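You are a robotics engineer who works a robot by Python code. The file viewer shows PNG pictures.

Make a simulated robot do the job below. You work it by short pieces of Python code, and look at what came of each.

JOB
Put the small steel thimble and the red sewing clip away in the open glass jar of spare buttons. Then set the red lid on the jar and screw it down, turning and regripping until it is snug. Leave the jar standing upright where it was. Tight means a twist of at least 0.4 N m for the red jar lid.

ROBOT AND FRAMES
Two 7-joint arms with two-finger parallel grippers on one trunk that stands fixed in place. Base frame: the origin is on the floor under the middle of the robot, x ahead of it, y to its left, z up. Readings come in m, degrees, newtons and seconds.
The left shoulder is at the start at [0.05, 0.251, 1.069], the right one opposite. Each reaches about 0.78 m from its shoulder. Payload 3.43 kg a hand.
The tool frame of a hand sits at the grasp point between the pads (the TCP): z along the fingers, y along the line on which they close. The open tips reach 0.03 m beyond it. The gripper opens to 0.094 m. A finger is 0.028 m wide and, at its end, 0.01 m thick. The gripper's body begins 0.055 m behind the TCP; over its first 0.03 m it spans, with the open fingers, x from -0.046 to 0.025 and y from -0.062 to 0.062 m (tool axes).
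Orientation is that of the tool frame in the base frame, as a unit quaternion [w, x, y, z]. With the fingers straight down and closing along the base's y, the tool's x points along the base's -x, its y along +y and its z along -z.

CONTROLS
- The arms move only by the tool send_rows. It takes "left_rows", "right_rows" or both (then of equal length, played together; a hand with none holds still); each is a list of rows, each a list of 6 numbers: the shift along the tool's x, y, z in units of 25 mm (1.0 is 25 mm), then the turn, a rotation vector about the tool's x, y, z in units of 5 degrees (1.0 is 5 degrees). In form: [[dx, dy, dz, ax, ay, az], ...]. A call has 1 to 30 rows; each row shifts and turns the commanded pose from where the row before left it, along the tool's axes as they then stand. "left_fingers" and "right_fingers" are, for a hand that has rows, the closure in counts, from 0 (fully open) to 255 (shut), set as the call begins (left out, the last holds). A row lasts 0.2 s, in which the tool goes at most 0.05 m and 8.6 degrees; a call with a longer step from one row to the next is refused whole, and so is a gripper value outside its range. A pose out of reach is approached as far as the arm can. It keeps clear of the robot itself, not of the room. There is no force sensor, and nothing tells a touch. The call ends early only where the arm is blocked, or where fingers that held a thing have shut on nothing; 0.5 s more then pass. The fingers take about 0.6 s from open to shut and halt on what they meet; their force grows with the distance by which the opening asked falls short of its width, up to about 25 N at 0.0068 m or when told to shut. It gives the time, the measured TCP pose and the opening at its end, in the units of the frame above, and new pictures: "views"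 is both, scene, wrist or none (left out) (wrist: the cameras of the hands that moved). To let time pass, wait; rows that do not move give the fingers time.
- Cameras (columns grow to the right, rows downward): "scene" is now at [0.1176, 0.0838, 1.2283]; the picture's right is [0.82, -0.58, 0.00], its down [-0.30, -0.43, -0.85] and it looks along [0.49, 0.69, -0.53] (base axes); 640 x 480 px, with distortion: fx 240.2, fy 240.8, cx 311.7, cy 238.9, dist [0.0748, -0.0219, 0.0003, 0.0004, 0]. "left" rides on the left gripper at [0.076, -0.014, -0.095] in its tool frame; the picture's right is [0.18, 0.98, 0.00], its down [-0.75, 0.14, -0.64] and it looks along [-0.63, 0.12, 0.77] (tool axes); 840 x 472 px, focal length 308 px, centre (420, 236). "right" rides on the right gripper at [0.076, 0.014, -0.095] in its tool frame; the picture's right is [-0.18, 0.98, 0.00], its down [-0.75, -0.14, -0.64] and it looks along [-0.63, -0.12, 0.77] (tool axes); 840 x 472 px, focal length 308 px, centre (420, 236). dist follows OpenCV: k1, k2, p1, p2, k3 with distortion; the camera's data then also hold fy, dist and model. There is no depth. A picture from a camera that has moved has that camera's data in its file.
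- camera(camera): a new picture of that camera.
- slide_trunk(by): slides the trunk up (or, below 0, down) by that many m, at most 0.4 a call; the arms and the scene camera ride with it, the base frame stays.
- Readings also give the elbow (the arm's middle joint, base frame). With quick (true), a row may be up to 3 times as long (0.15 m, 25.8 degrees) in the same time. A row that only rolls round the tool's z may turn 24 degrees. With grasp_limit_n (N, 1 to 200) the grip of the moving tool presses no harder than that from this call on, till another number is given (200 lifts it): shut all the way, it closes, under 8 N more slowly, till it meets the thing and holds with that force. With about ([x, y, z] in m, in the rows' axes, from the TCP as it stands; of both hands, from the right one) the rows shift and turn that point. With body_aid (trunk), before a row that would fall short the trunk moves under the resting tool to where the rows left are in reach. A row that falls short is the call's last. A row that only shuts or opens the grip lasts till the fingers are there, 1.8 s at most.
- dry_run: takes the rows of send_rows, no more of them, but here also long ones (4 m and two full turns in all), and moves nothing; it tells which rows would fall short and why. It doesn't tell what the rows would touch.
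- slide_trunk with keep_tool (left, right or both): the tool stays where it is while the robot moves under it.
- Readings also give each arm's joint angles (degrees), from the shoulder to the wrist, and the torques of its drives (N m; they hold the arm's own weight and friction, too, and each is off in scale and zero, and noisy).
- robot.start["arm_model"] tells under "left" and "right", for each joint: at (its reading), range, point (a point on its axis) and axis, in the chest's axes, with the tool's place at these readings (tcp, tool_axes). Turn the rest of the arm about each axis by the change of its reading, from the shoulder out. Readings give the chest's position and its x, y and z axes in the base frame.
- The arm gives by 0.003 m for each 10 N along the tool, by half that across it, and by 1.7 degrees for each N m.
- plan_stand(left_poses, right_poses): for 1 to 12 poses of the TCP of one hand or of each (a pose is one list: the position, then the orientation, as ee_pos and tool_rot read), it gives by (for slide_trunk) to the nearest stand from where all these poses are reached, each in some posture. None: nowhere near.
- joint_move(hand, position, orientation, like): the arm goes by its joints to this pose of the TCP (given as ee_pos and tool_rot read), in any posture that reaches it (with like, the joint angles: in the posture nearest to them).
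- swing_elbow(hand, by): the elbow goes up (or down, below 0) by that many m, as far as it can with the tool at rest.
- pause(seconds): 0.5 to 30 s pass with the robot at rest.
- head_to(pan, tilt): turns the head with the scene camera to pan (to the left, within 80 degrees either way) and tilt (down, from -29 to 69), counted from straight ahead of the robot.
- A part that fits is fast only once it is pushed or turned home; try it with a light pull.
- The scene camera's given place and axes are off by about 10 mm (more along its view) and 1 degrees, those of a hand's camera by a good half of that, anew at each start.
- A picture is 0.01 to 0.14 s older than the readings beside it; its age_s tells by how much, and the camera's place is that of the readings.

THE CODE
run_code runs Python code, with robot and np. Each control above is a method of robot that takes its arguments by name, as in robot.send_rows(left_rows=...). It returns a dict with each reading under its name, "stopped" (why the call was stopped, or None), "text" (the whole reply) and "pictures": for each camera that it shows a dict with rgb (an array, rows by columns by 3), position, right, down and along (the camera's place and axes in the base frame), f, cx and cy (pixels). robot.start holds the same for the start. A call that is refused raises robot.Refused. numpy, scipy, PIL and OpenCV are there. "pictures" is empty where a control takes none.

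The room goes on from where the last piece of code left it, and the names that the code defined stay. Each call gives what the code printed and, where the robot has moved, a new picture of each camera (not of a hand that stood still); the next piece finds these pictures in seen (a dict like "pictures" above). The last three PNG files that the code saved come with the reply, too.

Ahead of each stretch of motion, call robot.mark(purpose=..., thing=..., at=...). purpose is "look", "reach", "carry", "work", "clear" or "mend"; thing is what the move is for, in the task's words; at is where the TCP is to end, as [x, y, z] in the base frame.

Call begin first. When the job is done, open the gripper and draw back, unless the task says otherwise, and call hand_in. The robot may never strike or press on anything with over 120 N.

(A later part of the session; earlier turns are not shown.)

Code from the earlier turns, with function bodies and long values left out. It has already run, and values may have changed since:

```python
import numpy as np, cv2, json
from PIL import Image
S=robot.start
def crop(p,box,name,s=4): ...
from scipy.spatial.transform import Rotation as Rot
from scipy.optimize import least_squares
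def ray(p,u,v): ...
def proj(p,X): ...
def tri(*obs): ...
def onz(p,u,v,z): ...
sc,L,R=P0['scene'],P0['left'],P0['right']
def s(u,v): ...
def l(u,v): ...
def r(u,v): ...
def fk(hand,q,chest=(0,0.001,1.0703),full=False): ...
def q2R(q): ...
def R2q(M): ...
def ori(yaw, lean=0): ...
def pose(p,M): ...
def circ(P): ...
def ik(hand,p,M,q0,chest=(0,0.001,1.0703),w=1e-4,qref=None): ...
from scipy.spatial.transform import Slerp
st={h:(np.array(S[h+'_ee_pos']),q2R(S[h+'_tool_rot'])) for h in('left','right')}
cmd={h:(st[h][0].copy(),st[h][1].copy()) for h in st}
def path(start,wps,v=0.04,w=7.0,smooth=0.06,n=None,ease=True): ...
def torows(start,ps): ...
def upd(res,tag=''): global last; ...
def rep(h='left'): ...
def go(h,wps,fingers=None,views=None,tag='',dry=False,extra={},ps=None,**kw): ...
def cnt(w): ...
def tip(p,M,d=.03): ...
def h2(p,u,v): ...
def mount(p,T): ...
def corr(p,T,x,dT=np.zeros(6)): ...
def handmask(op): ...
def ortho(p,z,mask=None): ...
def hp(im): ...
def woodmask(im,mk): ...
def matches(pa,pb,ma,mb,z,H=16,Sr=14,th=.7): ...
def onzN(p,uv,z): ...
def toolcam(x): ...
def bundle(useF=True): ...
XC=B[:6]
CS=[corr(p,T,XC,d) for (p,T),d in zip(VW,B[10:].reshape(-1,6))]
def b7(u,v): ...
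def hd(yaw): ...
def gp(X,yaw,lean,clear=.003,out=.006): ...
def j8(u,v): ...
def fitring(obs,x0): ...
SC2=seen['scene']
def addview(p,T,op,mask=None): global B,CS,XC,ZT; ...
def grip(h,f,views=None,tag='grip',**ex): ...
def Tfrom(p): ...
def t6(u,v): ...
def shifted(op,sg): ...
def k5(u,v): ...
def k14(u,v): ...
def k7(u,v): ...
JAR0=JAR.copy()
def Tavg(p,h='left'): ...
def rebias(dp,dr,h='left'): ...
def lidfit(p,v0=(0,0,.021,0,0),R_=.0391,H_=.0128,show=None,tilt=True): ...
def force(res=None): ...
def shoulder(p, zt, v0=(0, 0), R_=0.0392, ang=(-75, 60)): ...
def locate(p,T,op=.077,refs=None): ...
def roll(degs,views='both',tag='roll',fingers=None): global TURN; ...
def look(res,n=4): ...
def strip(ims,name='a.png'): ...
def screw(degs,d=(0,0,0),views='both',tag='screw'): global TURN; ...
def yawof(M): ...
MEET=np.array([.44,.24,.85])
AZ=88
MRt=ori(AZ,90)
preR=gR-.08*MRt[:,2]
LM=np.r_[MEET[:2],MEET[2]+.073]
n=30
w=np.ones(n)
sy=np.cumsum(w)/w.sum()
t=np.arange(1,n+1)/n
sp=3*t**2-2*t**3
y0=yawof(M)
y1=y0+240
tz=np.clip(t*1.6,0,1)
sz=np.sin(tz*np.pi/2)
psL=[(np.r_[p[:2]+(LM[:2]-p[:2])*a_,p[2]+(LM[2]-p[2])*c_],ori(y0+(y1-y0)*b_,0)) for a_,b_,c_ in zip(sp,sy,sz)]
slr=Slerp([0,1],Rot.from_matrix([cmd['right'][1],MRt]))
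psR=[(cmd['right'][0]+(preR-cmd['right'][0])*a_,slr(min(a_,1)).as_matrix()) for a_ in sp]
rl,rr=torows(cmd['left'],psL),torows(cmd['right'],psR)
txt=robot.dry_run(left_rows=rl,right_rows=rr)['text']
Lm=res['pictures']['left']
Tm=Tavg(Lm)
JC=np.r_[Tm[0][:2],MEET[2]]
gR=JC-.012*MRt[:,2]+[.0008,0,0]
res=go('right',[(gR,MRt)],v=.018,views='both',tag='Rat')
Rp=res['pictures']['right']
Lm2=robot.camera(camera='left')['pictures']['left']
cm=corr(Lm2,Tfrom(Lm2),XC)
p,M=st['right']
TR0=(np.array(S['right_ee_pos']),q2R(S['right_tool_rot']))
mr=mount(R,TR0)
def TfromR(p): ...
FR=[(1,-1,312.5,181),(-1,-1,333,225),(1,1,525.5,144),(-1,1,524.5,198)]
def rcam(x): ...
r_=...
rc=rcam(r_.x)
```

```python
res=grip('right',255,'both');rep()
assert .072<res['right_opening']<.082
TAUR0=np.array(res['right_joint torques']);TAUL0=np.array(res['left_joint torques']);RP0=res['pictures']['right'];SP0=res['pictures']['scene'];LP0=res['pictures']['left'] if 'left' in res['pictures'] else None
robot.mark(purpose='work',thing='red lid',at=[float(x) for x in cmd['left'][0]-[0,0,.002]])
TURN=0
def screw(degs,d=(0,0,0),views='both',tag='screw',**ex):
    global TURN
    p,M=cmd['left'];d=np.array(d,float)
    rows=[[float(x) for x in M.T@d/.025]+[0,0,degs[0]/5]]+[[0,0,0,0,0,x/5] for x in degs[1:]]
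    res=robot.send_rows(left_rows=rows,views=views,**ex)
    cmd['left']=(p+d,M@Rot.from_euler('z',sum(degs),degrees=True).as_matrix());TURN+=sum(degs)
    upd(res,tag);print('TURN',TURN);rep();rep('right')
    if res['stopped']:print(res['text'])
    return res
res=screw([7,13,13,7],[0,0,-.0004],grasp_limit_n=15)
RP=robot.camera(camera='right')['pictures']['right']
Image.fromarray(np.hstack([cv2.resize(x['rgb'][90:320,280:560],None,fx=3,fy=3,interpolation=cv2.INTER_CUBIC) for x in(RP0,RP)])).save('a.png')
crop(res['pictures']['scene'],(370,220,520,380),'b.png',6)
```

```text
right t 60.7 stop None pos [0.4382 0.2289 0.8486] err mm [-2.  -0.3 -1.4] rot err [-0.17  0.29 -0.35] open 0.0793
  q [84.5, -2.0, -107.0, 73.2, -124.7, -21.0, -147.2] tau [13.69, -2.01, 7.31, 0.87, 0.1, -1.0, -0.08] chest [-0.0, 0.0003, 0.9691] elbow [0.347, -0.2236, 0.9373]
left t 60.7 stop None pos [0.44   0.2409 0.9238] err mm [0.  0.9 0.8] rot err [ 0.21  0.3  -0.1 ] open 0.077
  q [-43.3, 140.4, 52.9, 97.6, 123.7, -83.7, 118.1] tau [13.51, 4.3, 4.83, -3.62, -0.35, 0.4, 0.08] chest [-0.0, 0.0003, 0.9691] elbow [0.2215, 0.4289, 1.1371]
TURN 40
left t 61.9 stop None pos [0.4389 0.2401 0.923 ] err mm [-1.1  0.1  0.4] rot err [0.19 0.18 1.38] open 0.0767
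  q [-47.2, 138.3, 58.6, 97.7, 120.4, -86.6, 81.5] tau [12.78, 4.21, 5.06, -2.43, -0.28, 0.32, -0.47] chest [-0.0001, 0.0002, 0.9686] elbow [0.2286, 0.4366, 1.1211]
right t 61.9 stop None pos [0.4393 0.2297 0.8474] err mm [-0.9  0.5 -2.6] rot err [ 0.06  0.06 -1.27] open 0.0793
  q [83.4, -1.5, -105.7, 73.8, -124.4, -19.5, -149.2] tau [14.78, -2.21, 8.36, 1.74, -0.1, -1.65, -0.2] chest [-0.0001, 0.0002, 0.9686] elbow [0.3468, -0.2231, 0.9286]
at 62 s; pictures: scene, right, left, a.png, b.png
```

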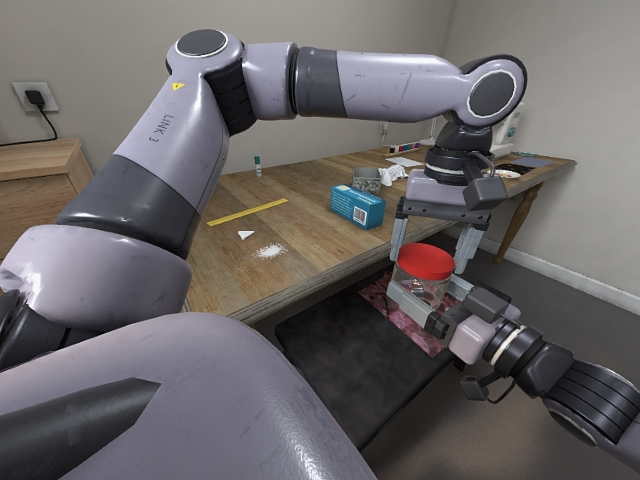

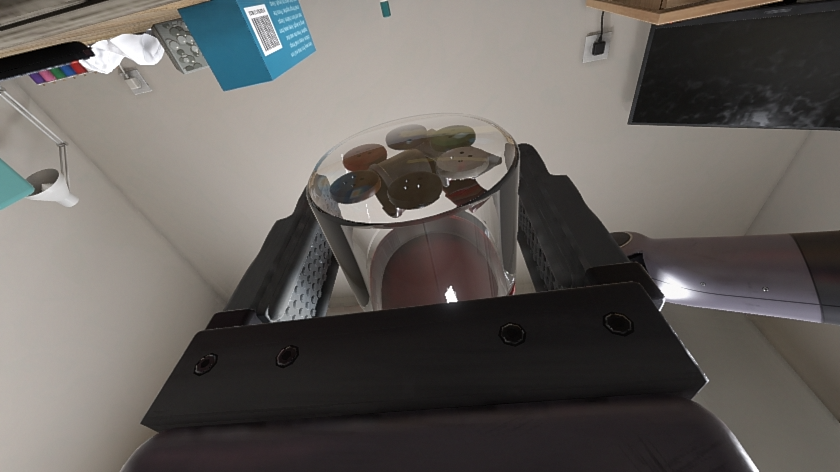

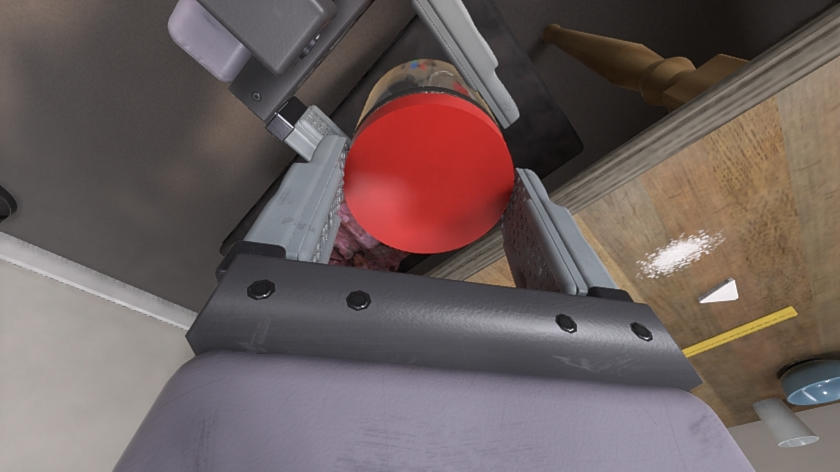

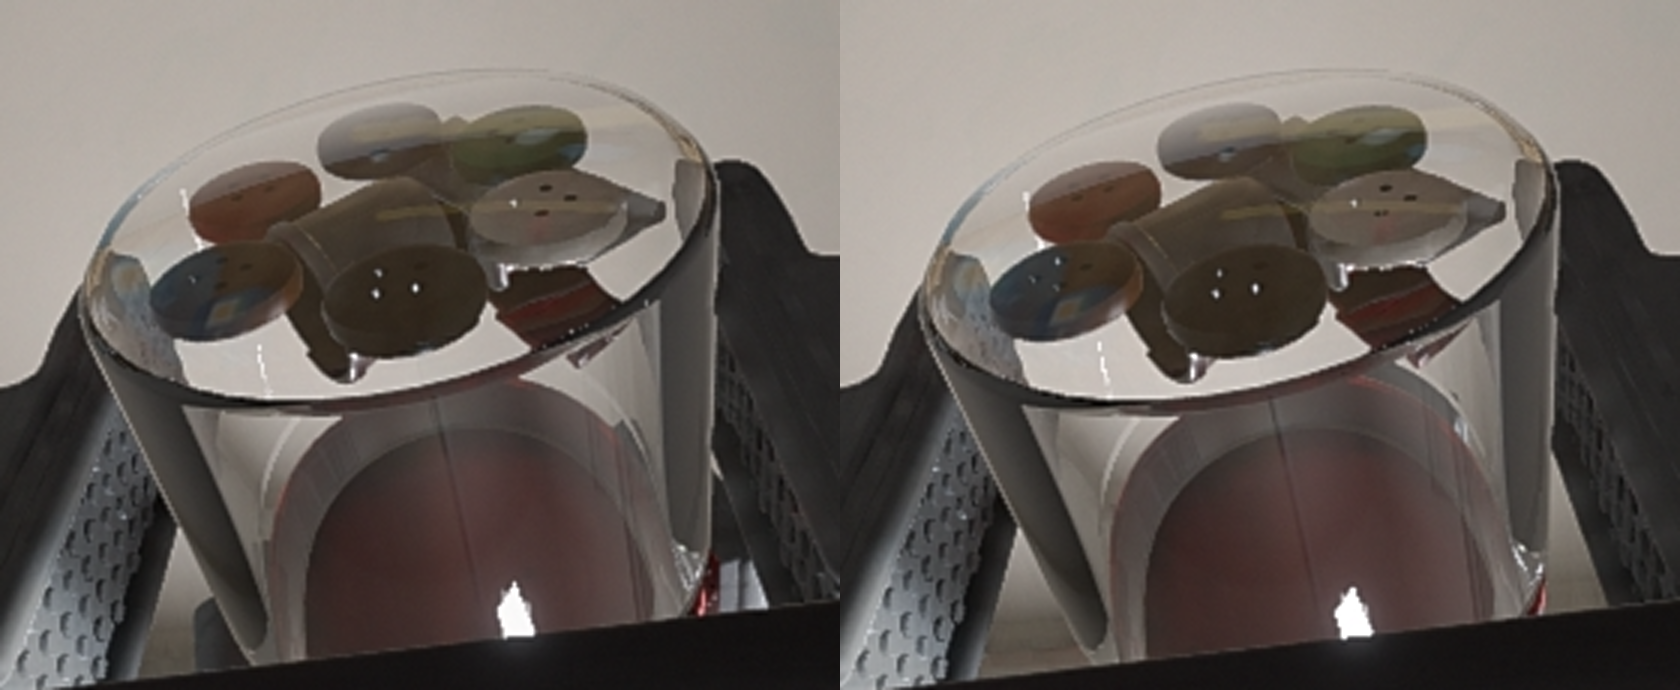

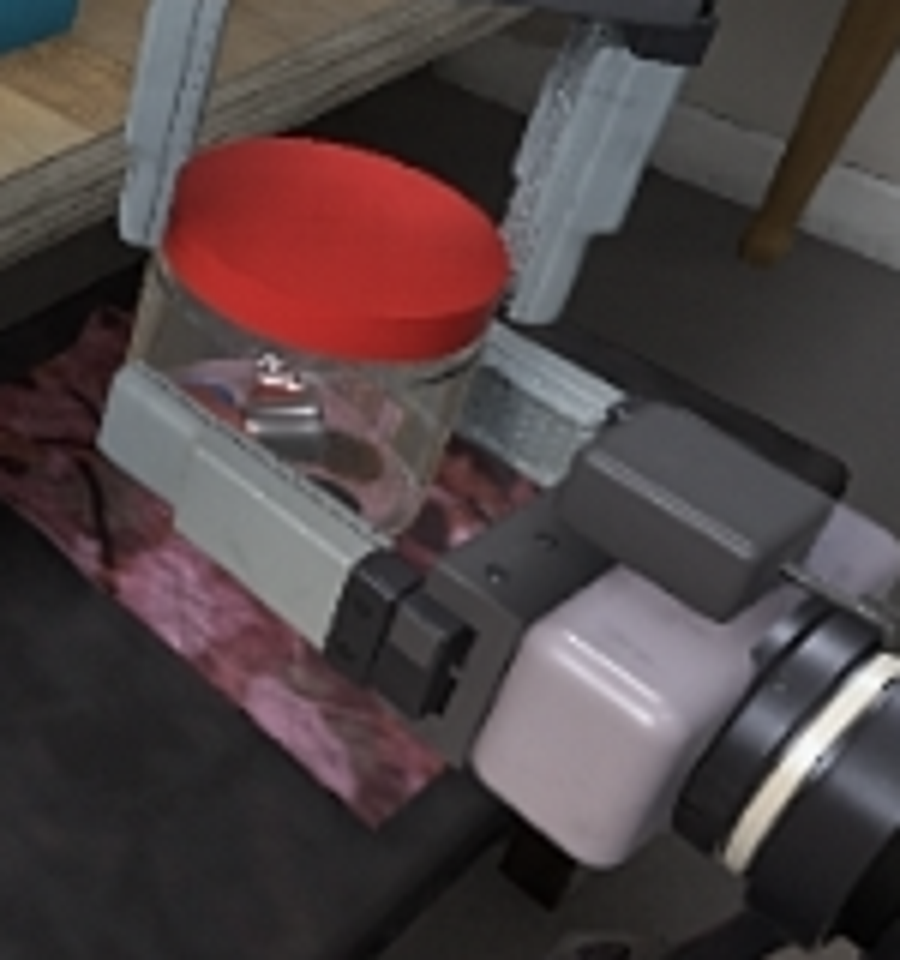

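```python
LPa=res['pictures']['left'];lidfit(LPa,tilt=False)
res=screw([1,2,3,4],fingers=None,grasp_limit_n=200) if False else screw([1,2,3,4],left_fingers=255,grasp_limit_n=200)
lidfit(res['pictures']['left'],tilt=False)
RP=robot.camera(camera='right')['pictures']['right']
Image.fromarray(np.hstack([cv2.resize(x['rgb'][90:320,280:560],None,fx=3,fy=3,interpolation=cv2.INTER_CUBIC) for x in(RP0,RP)])).save('b.png')
strip([Lm2,LPa,res['pictures']['left']])
```

```text
lid in tool mm [ 0.88  0.18 17.29] tilt [ 0. -0.] res 0.6
TURN 50
left t 63.1 stop None pos [0.4388 0.2402 0.9235] err mm [-1.2  0.2  0.9] rot err [0.09 0.14 1.29] open 0.0767
  q [-47.8, 137.9, 59.6, 97.8, 119.8, -87.0, 72.0] tau [11.98, 4.48, 4.88, -2.12, 0.05, 0.22, -0.72] chest [-0.0, 0.0002, 0.9686] elbow [0.2289, 0.4349, 1.119]
right t 63.1 stop None pos [0.4392 0.2294 0.8476] err mm [-1.   0.2 -2.4] rot err [ 0.17 -0.06 -1.5 ] open 0.0793
  q [83.1, -1.3, -105.2, 74.0, -124.2, -19.1, -149.8] tau [14.89, -2.24, 8.9, 1.73, -0.01, -1.66, -0.1] chest [-0.0, 0.0002, 0.9686] elbow [0.3451, -0.2246, 0.9291]
lid in tool mm [ 1.06 -0.1  16.84] tilt [ 0. -0.] res 0.38
at 63 s; pictures: scene, right, left, b.png, a.png
```

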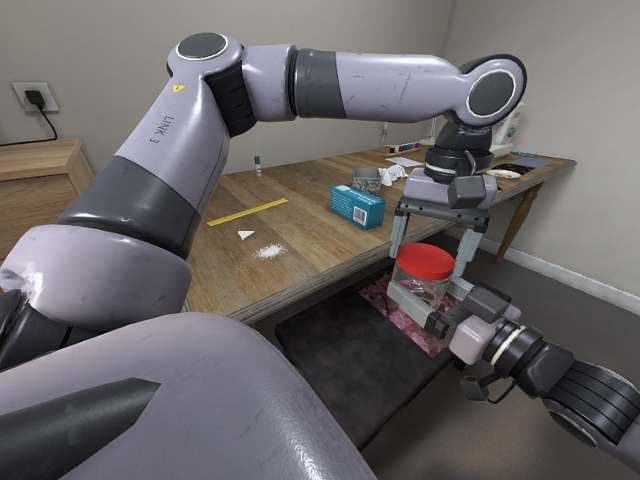

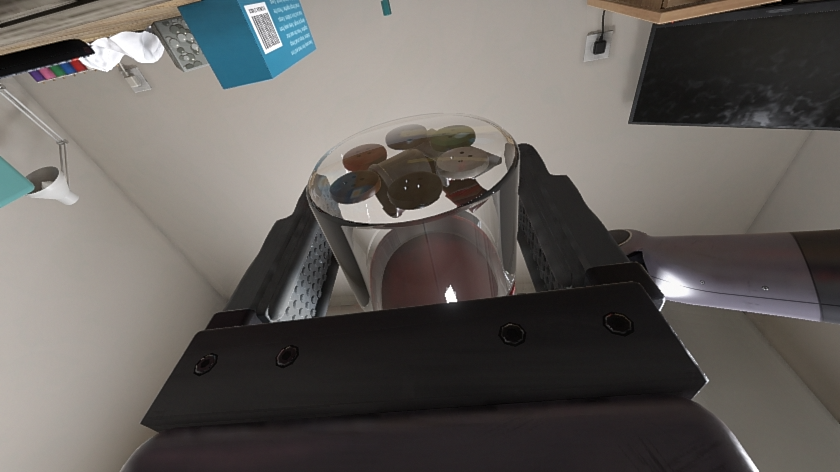

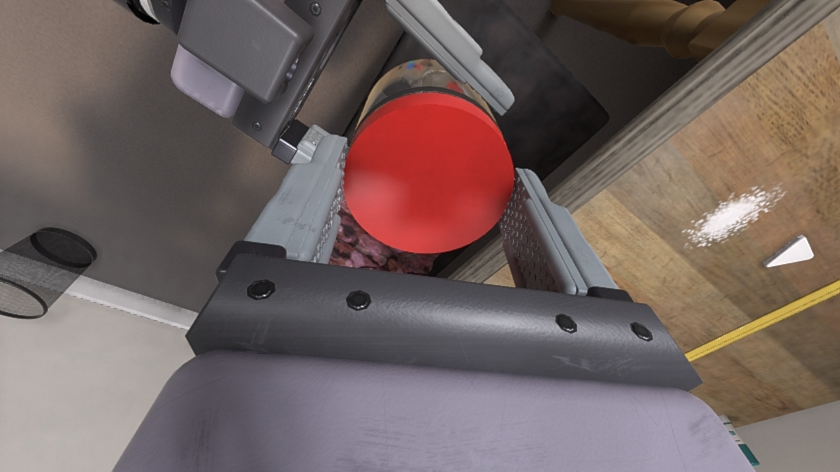

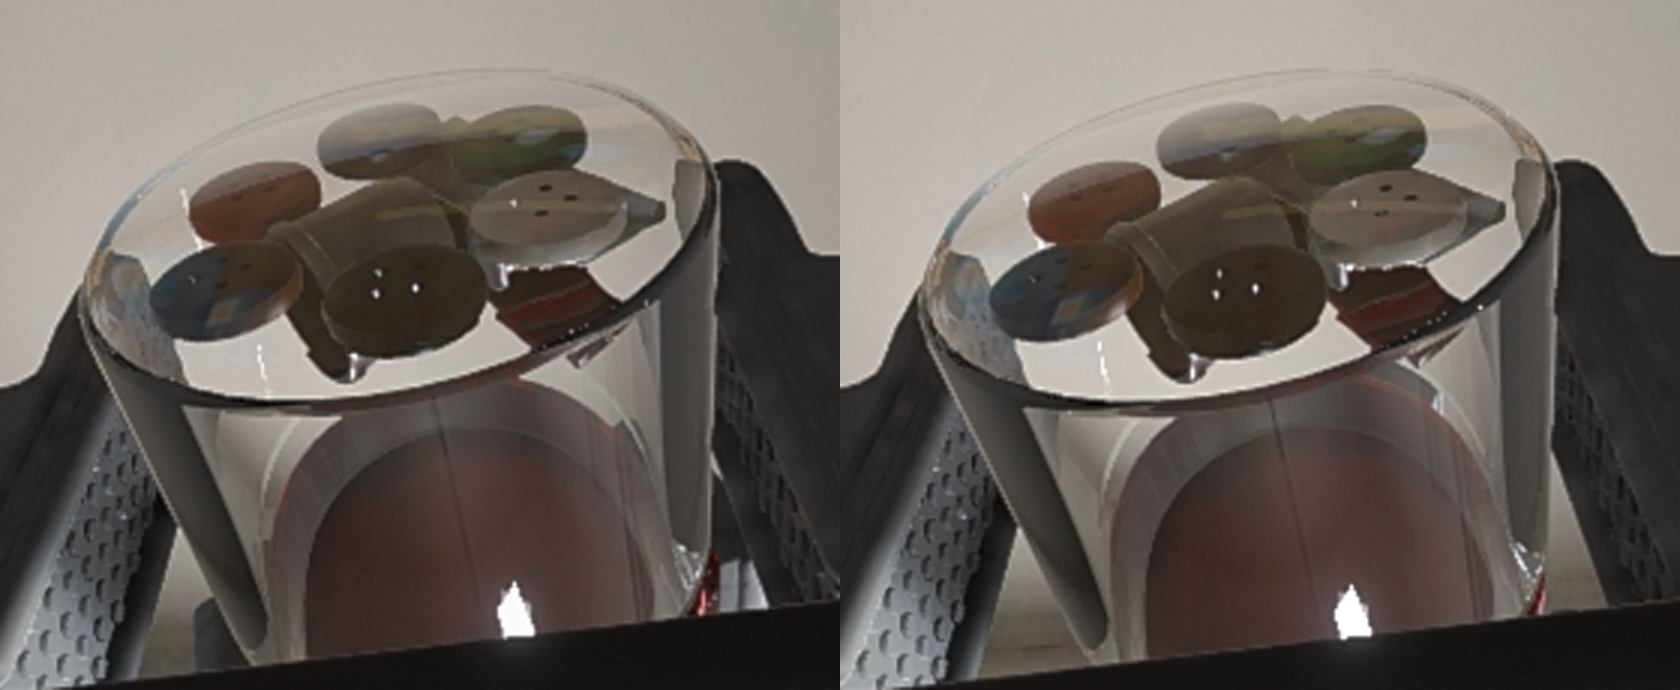

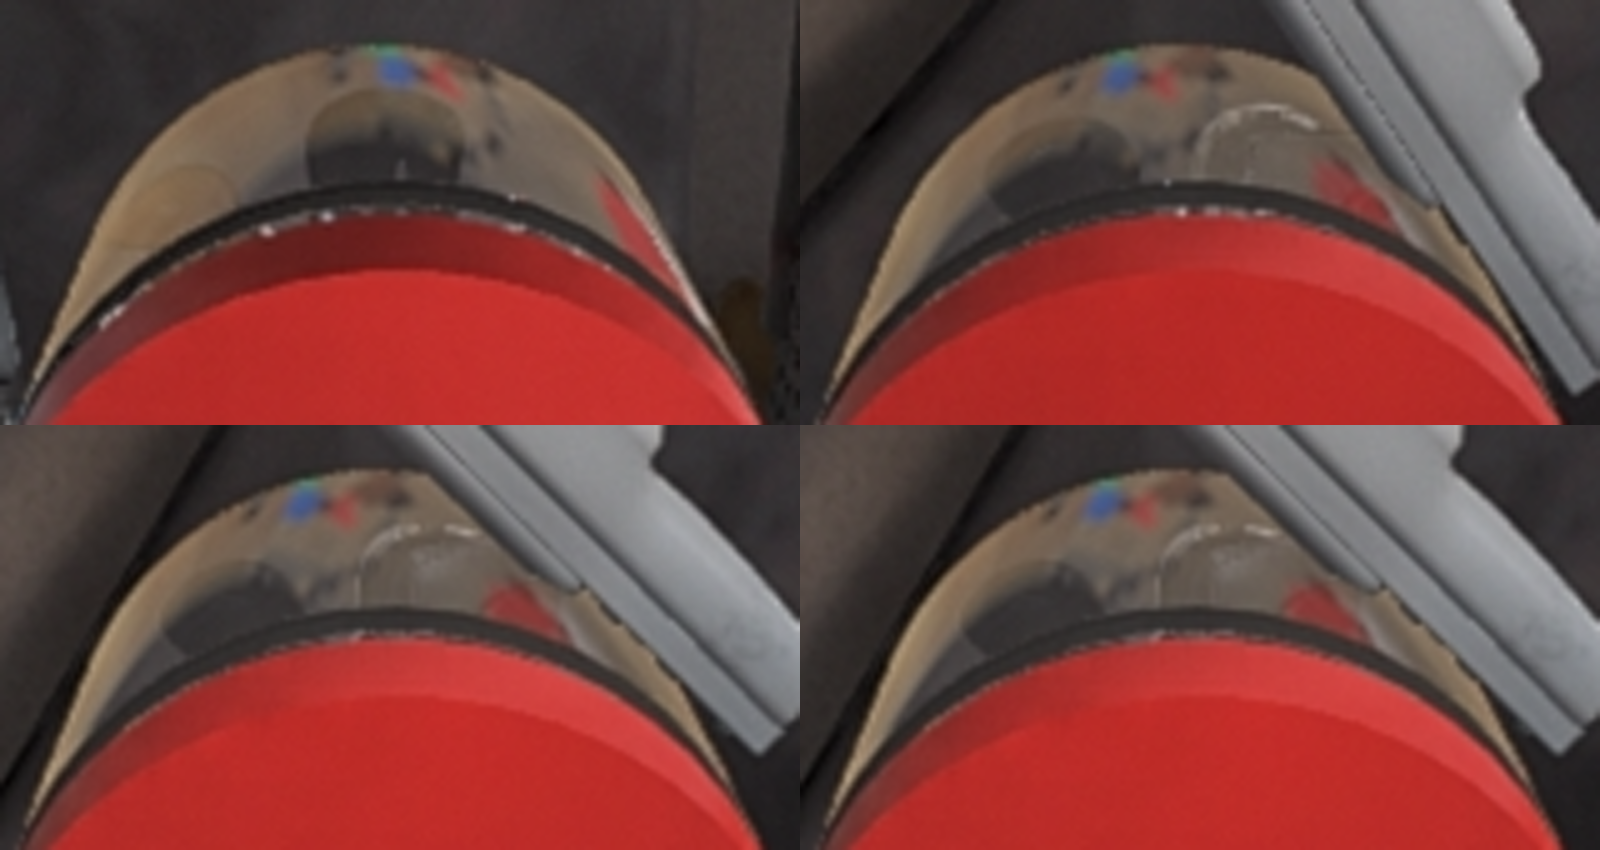

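```python
Tr=TfromR(RP);cr=dict(position=Tr[0]+Tr[1]@rc['position'],right=Tr[1]@rc['right'],down=Tr[1]@rc['down'],along=Tr[1]@rc['along'],f=307.9,cx=420,cy=236)
zb=st['left'][0][2]-.102+.004
bt={k:onz(cr,280+(u-840)/3-.5,90+v/3-.5,zb) for k,(u,v) in dict(white=(1388,208),red=(1094,200),black=(1245,300),blue=(1218,141),green=(1358,143),brown=(1065,290)).items()}
def az(a,b):return np.degrees(np.arctan2(*(a-b)[[1,0]]))
b0={k:onz(CS[4],330+u/7-.5,v/7-.5,.7566) for k,(u,v) in dict(white=(510,580),red=(722,165),black=(711,580),blue=(497,163),green=(397,383),brown=(822,388)).items()}
dj=[(az(bt[a],bt[b])-az(b0[a],b0[b]))%360 for a,b in(('white','red'),('black','blue'),('green','brown'))];print(dj)
robot.mark(purpose='clear',thing='glass jar',at=[float(x) for x in cmd['right'][0]-.05*cmd['right'][1][:,2]])
res=grip('right',0,'both');rep()
```

```text
[np.float64(154.68816691824998), np.float64(155.08879466319718), np.float64(155.22856160715912)]
right t 63.8 stop None pos [0.4371 0.2293 0.8502] err mm [-3.1  0.1  0.2] rot err [ 0.4   0.05 -0.24] open 0.0943
  q [84.5, -1.9, -106.9, 73.3, -124.9, -21.2, -147.5] tau [15.07, -0.97, 7.05, -0.2, 0.13, -0.88, -0.06] chest [-0.0, 0.0002, 0.9686] elbow [0.3479, -0.2225, 0.9334]
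left t 63.8 stop None pos [0.4395 0.2399 0.9222] err mm [-0.5 -0.1 -0.4] rot err [ 0.06  0.25 -0.1 ] open 0.0767
  q [-48.0, 137.9, 59.7, 98.0, 119.6, -87.0, 70.6] tau [13.58, 2.82, 5.1, -2.98, 0.04, -0.21, 0.09] chest [-0.0, 0.0002, 0.9686] elbow [0.2292, 0.4391, 1.1203]
at 64 s; pictures: scene, right
```

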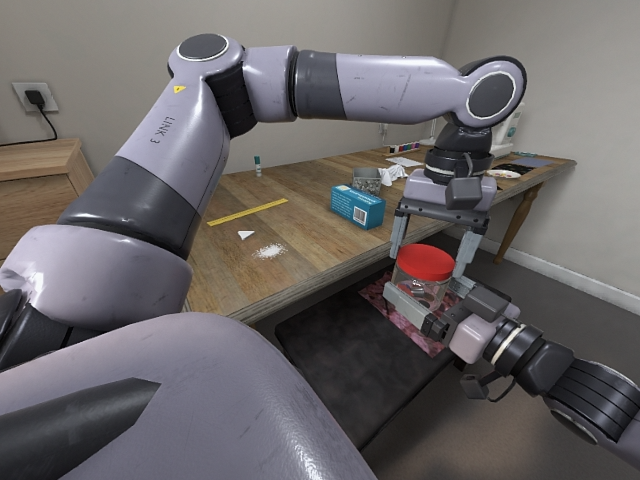

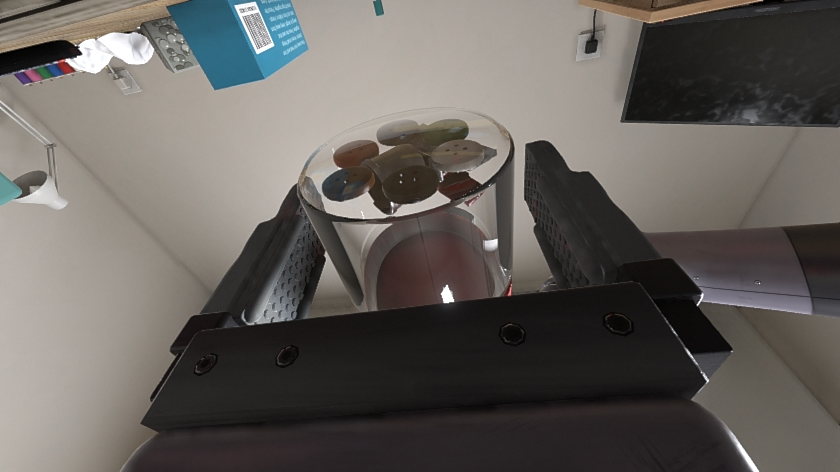

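```python
n=19;w=np.ones(n);w[0]=w[-1]=.5;sy=np.cumsum(w)/w.sum();t=np.arange(1,n+1)/n;sp=3*t**2-2*t**3
p,M=cmd['left'];y0=yawof(M);y1=y0-152
tz=np.clip((t-.25)/.75,0,1);sz=tz**1.6
psL=[(np.r_[p[:2]+(JAR0[:2]-p[:2])*a_,p[2]+(.868-p[2])*c_],ori(y0+(y1-y0)*b_,0)) for a_,b_,c_ in zip(sp,sy,sz)]
psL+=[(np.r_[JAR0[:2],z],ori(y1,0)) for z in(.862,.8575,.8545,.8522)]
tr=np.clip(np.arange(1,len(psL)+1)/9,0,1);sr=3*tr**2-2*tr**3
psR=[(cmd['right'][0]-.07*a_*MRt[:,2],MRt) for a_ in sr]
rl,rr=torows(cmd['left'],psL),torows(cmd['right'],psR)
txt=robot.dry_run(left_rows=rl,right_rows=rr)['text'];print(txt)
if txt.startswith('every'):
    robot.mark(purpose='carry',thing='glass jar',at=[float(x) for x in psL[-1][0]])
    res=robot.send_rows(left_rows=rl,right_rows=rr,views='both');cmd['left']=psL[-1];cmd['right']=psR[-1];upd(res,'back');rep();rep('right');look(res)
```

```text
every row is in reach
left t 68.8 stop None pos [0.4493 0.5039 0.852 ] err mm [-1.7 -0.3 -0.2] rot err [0.1  0.05 0.31] open 0.0767
  q [-50.2, 113.8, 47.8, 78.6, 105.5, -88.4, -121.2] tau [11.59, 9.46, 5.15, -1.99, 0.03, -0.19, 0.02] chest [-0.0001, 0.0003, 0.9689] elbow [0.1606, 0.5177, 1.0473]
right t 68.8 stop None pos [0.4381 0.1605 0.8492] err mm [ 0.3  1.2 -0.8] rot err [ 0.17 -0.06 -0.12] open 0.0943
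  q [86.0, 10.9, -107.9, 85.7, -126.2, -22.5, -148.5] tau [14.12, -0.45, 8.11, 0.15, 0.19, -0.81, -0.06] chest [-0.0001, 0.0003, 0.9689] elbow [0.344, -0.2883, 0.9425]
  F on world [-1.  -2.1  1. ] M [ 0.35 -0.22 -0.01]
lid in tool mm [-0.04 -0.17 18.49] tilt [-0.  0.] res 0.39
  true tcp [0.45   0.5031 0.8519] 67 axis [0.05 0.09] jar in tool [ 0.63 -0.47] 0.12
at 69 s; pictures: scene, right, left, b.png
```

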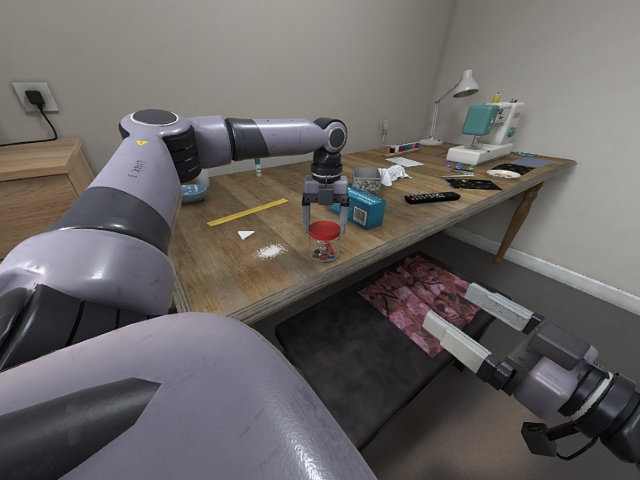

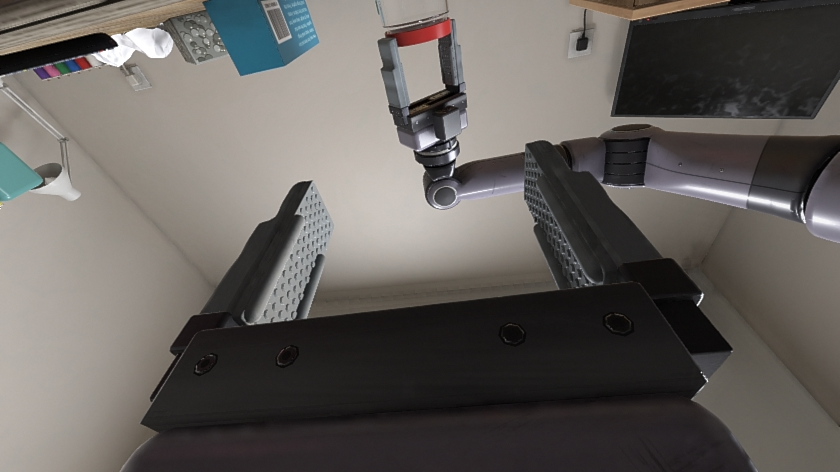

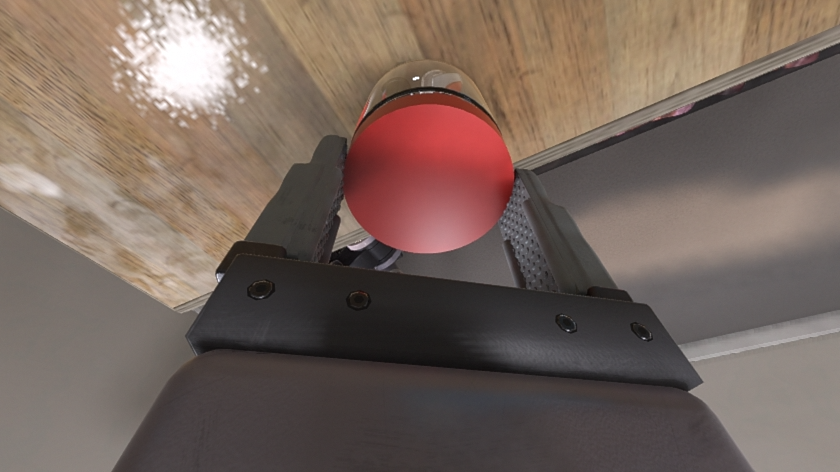

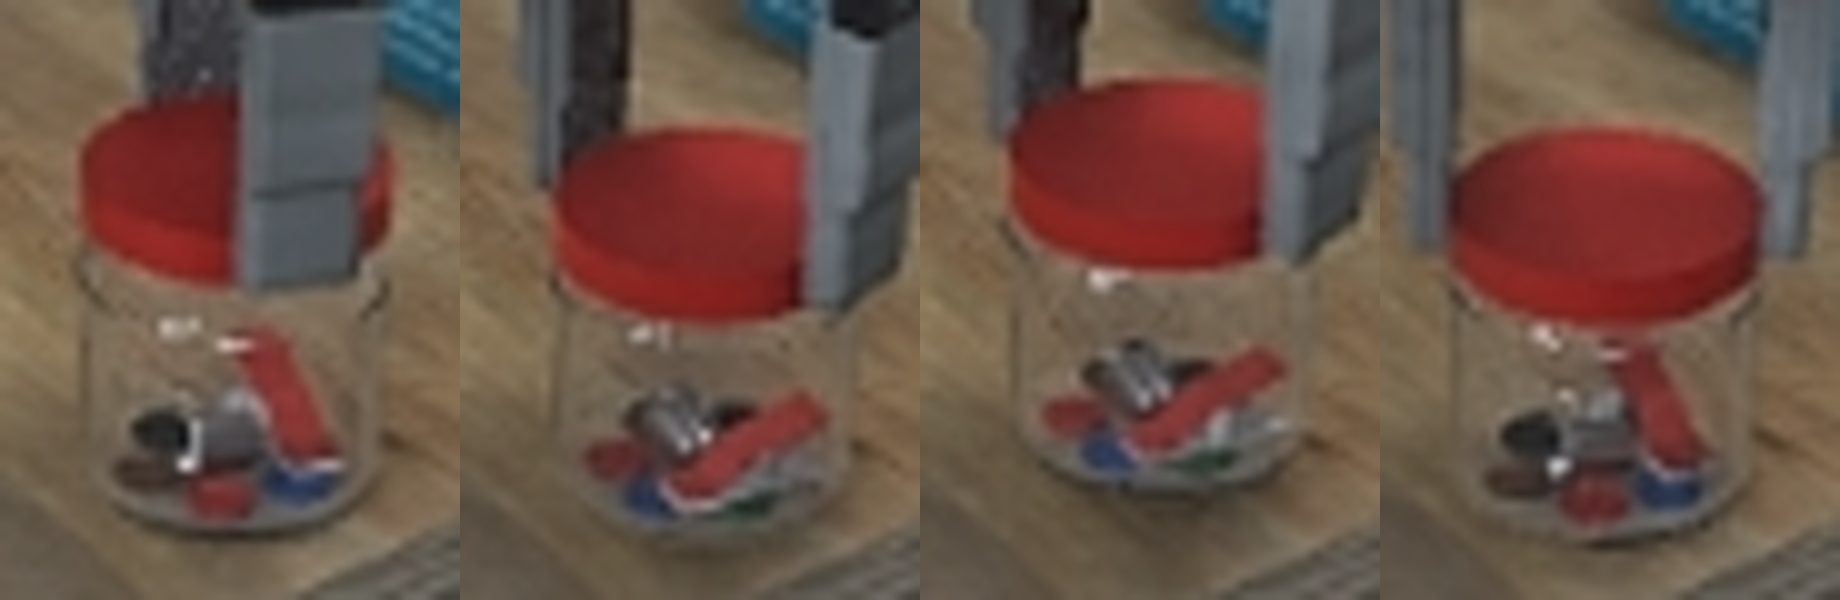

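```python
p,M=cmd['left']
res=go('left',[(p+[0,0,-.0015],M)],n=1);force(res)
robot.mark(purpose='clear',thing='glass jar',at=[float(p[0]-.02),float(p[1]-.02),.98])
res=grip('left',0)
assert res['left_opening']>.09
res=go('left',[(np.r_[p[:2],.90],M),([p[0]-.02,p[1]-.02,.98],M)],v=.03,views='both',tag='end')
E=res['pictures']['scene'];Le=res['pictures']['left']
Image.fromarray(np.vstack([cv2.resize(x['rgb'][150:280,165:505],None,fx=4,fy=4,interpolation=cv2.INTER_CUBIC) for x in(SC2,E)])).save('a.png')
crop(E,(295,205,355,270),'b.png',12)
Te=Tavg(Le);v0=Te[1].T@(np.r_[JAR0[:2],.8325]-Te[0]);v=lidfit(Le,v0=np.r_[v0,0,0],tilt=False);print('lid world',Te[0]+Te[1]@v[:3],'first',JAR0)
```

```text
left t 69.2 stop None pos [0.4494 0.5038 0.852 ] err mm [-1.6 -0.4  1.3] rot err [0.21 0.1  0.31] open 0.0767
  q [-50.2, 113.8, 47.8, 78.6, 105.5, -88.4, -121.2] tau [10.01, 8.86, 4.38, -1.75, 0.05, 0.04, 0.02] chest [-0.0002, 0.0001, 0.969] elbow [0.1606, 0.5177, 1.0473]
  F on world [-0.  -2.1 -2.8] M [ 0.31 -0.26 -0.01]
left t 70.0 stop None pos [0.4496 0.5046 0.8515] err mm [-1.4  0.4  0.8] rot err [ 0.26 -0.    0.21] open 0.0936
  q [-50.4, 113.8, 47.7, 78.7, 105.4, -88.2, -121.2] tau [11.9, 7.83, 5.13, -1.62, -0.1, -0.06, 0.09] chest [-0.0001, 0.0002, 0.9689] elbow [0.1651, 0.5153, 1.0431]
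left t 71.7 stop None pos [0.4304 0.4816 0.9781] err mm [-0.6 -2.6 -1.9] rot err [ 0.31 -0.11  0.21] open 0.0936
  q [-36.7, 118.8, 50.7, 75.8, 110.0, -104.8, -119.1] tau [11.13, 10.25, 4.93, -2.33, 0.1, -0.27, 0.0] chest [-0.0001, 0.0002, 0.9689] elbow [0.1565, 0.5033, 1.0893]
lid in tool mm [ 27.42   2.24 149.68] tilt [0. 0.] res 1.3
lid world [0.449  0.5021 0.8285] first [0.451  0.5042 0.829 ]
at 72 s; pictures: scene, left, a.png, b.png
```

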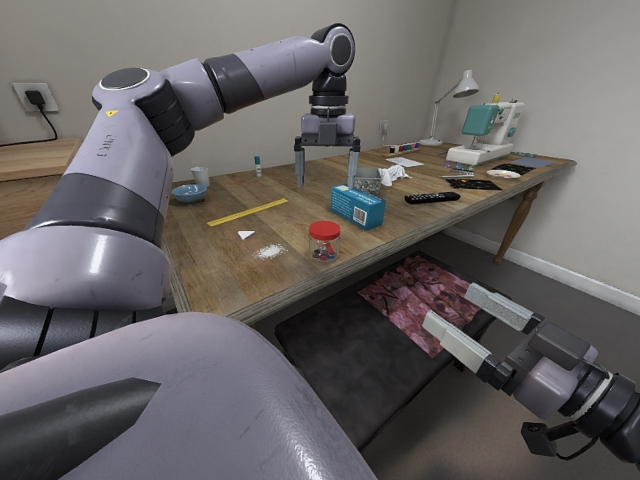

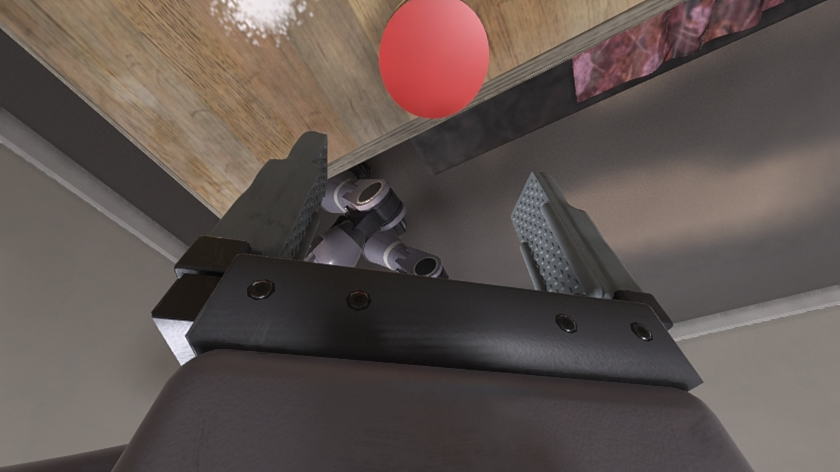

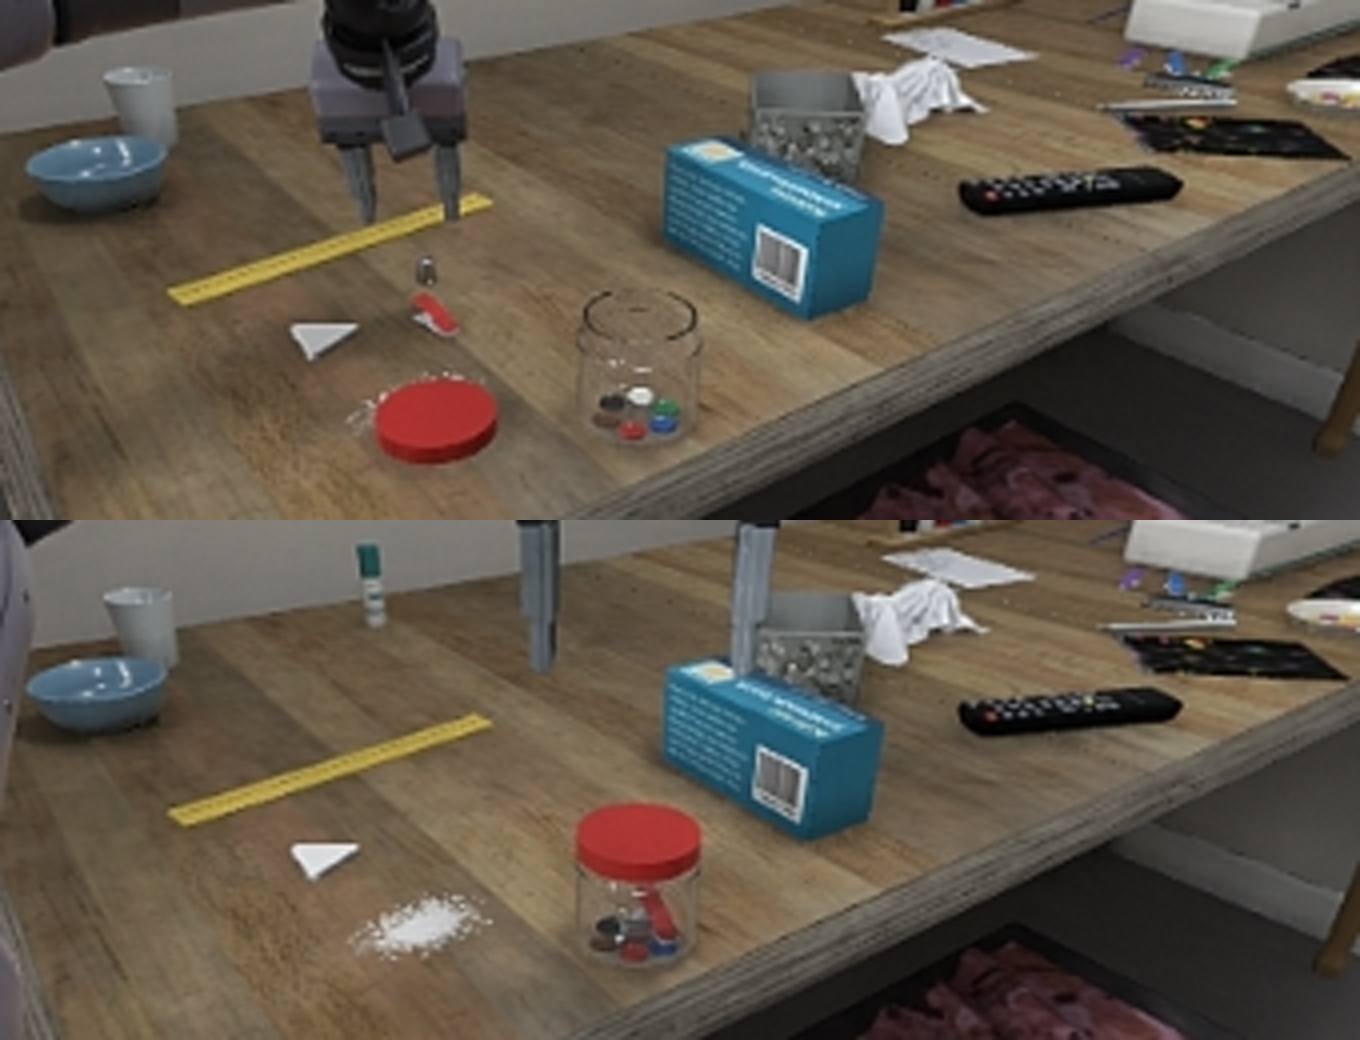

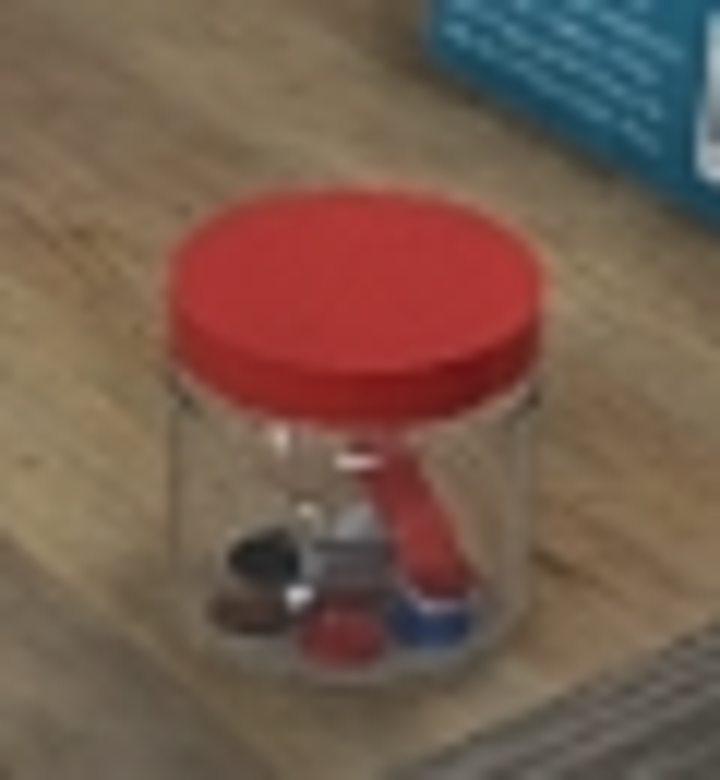

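Request:
hand_in()

```text
Handed in.
```

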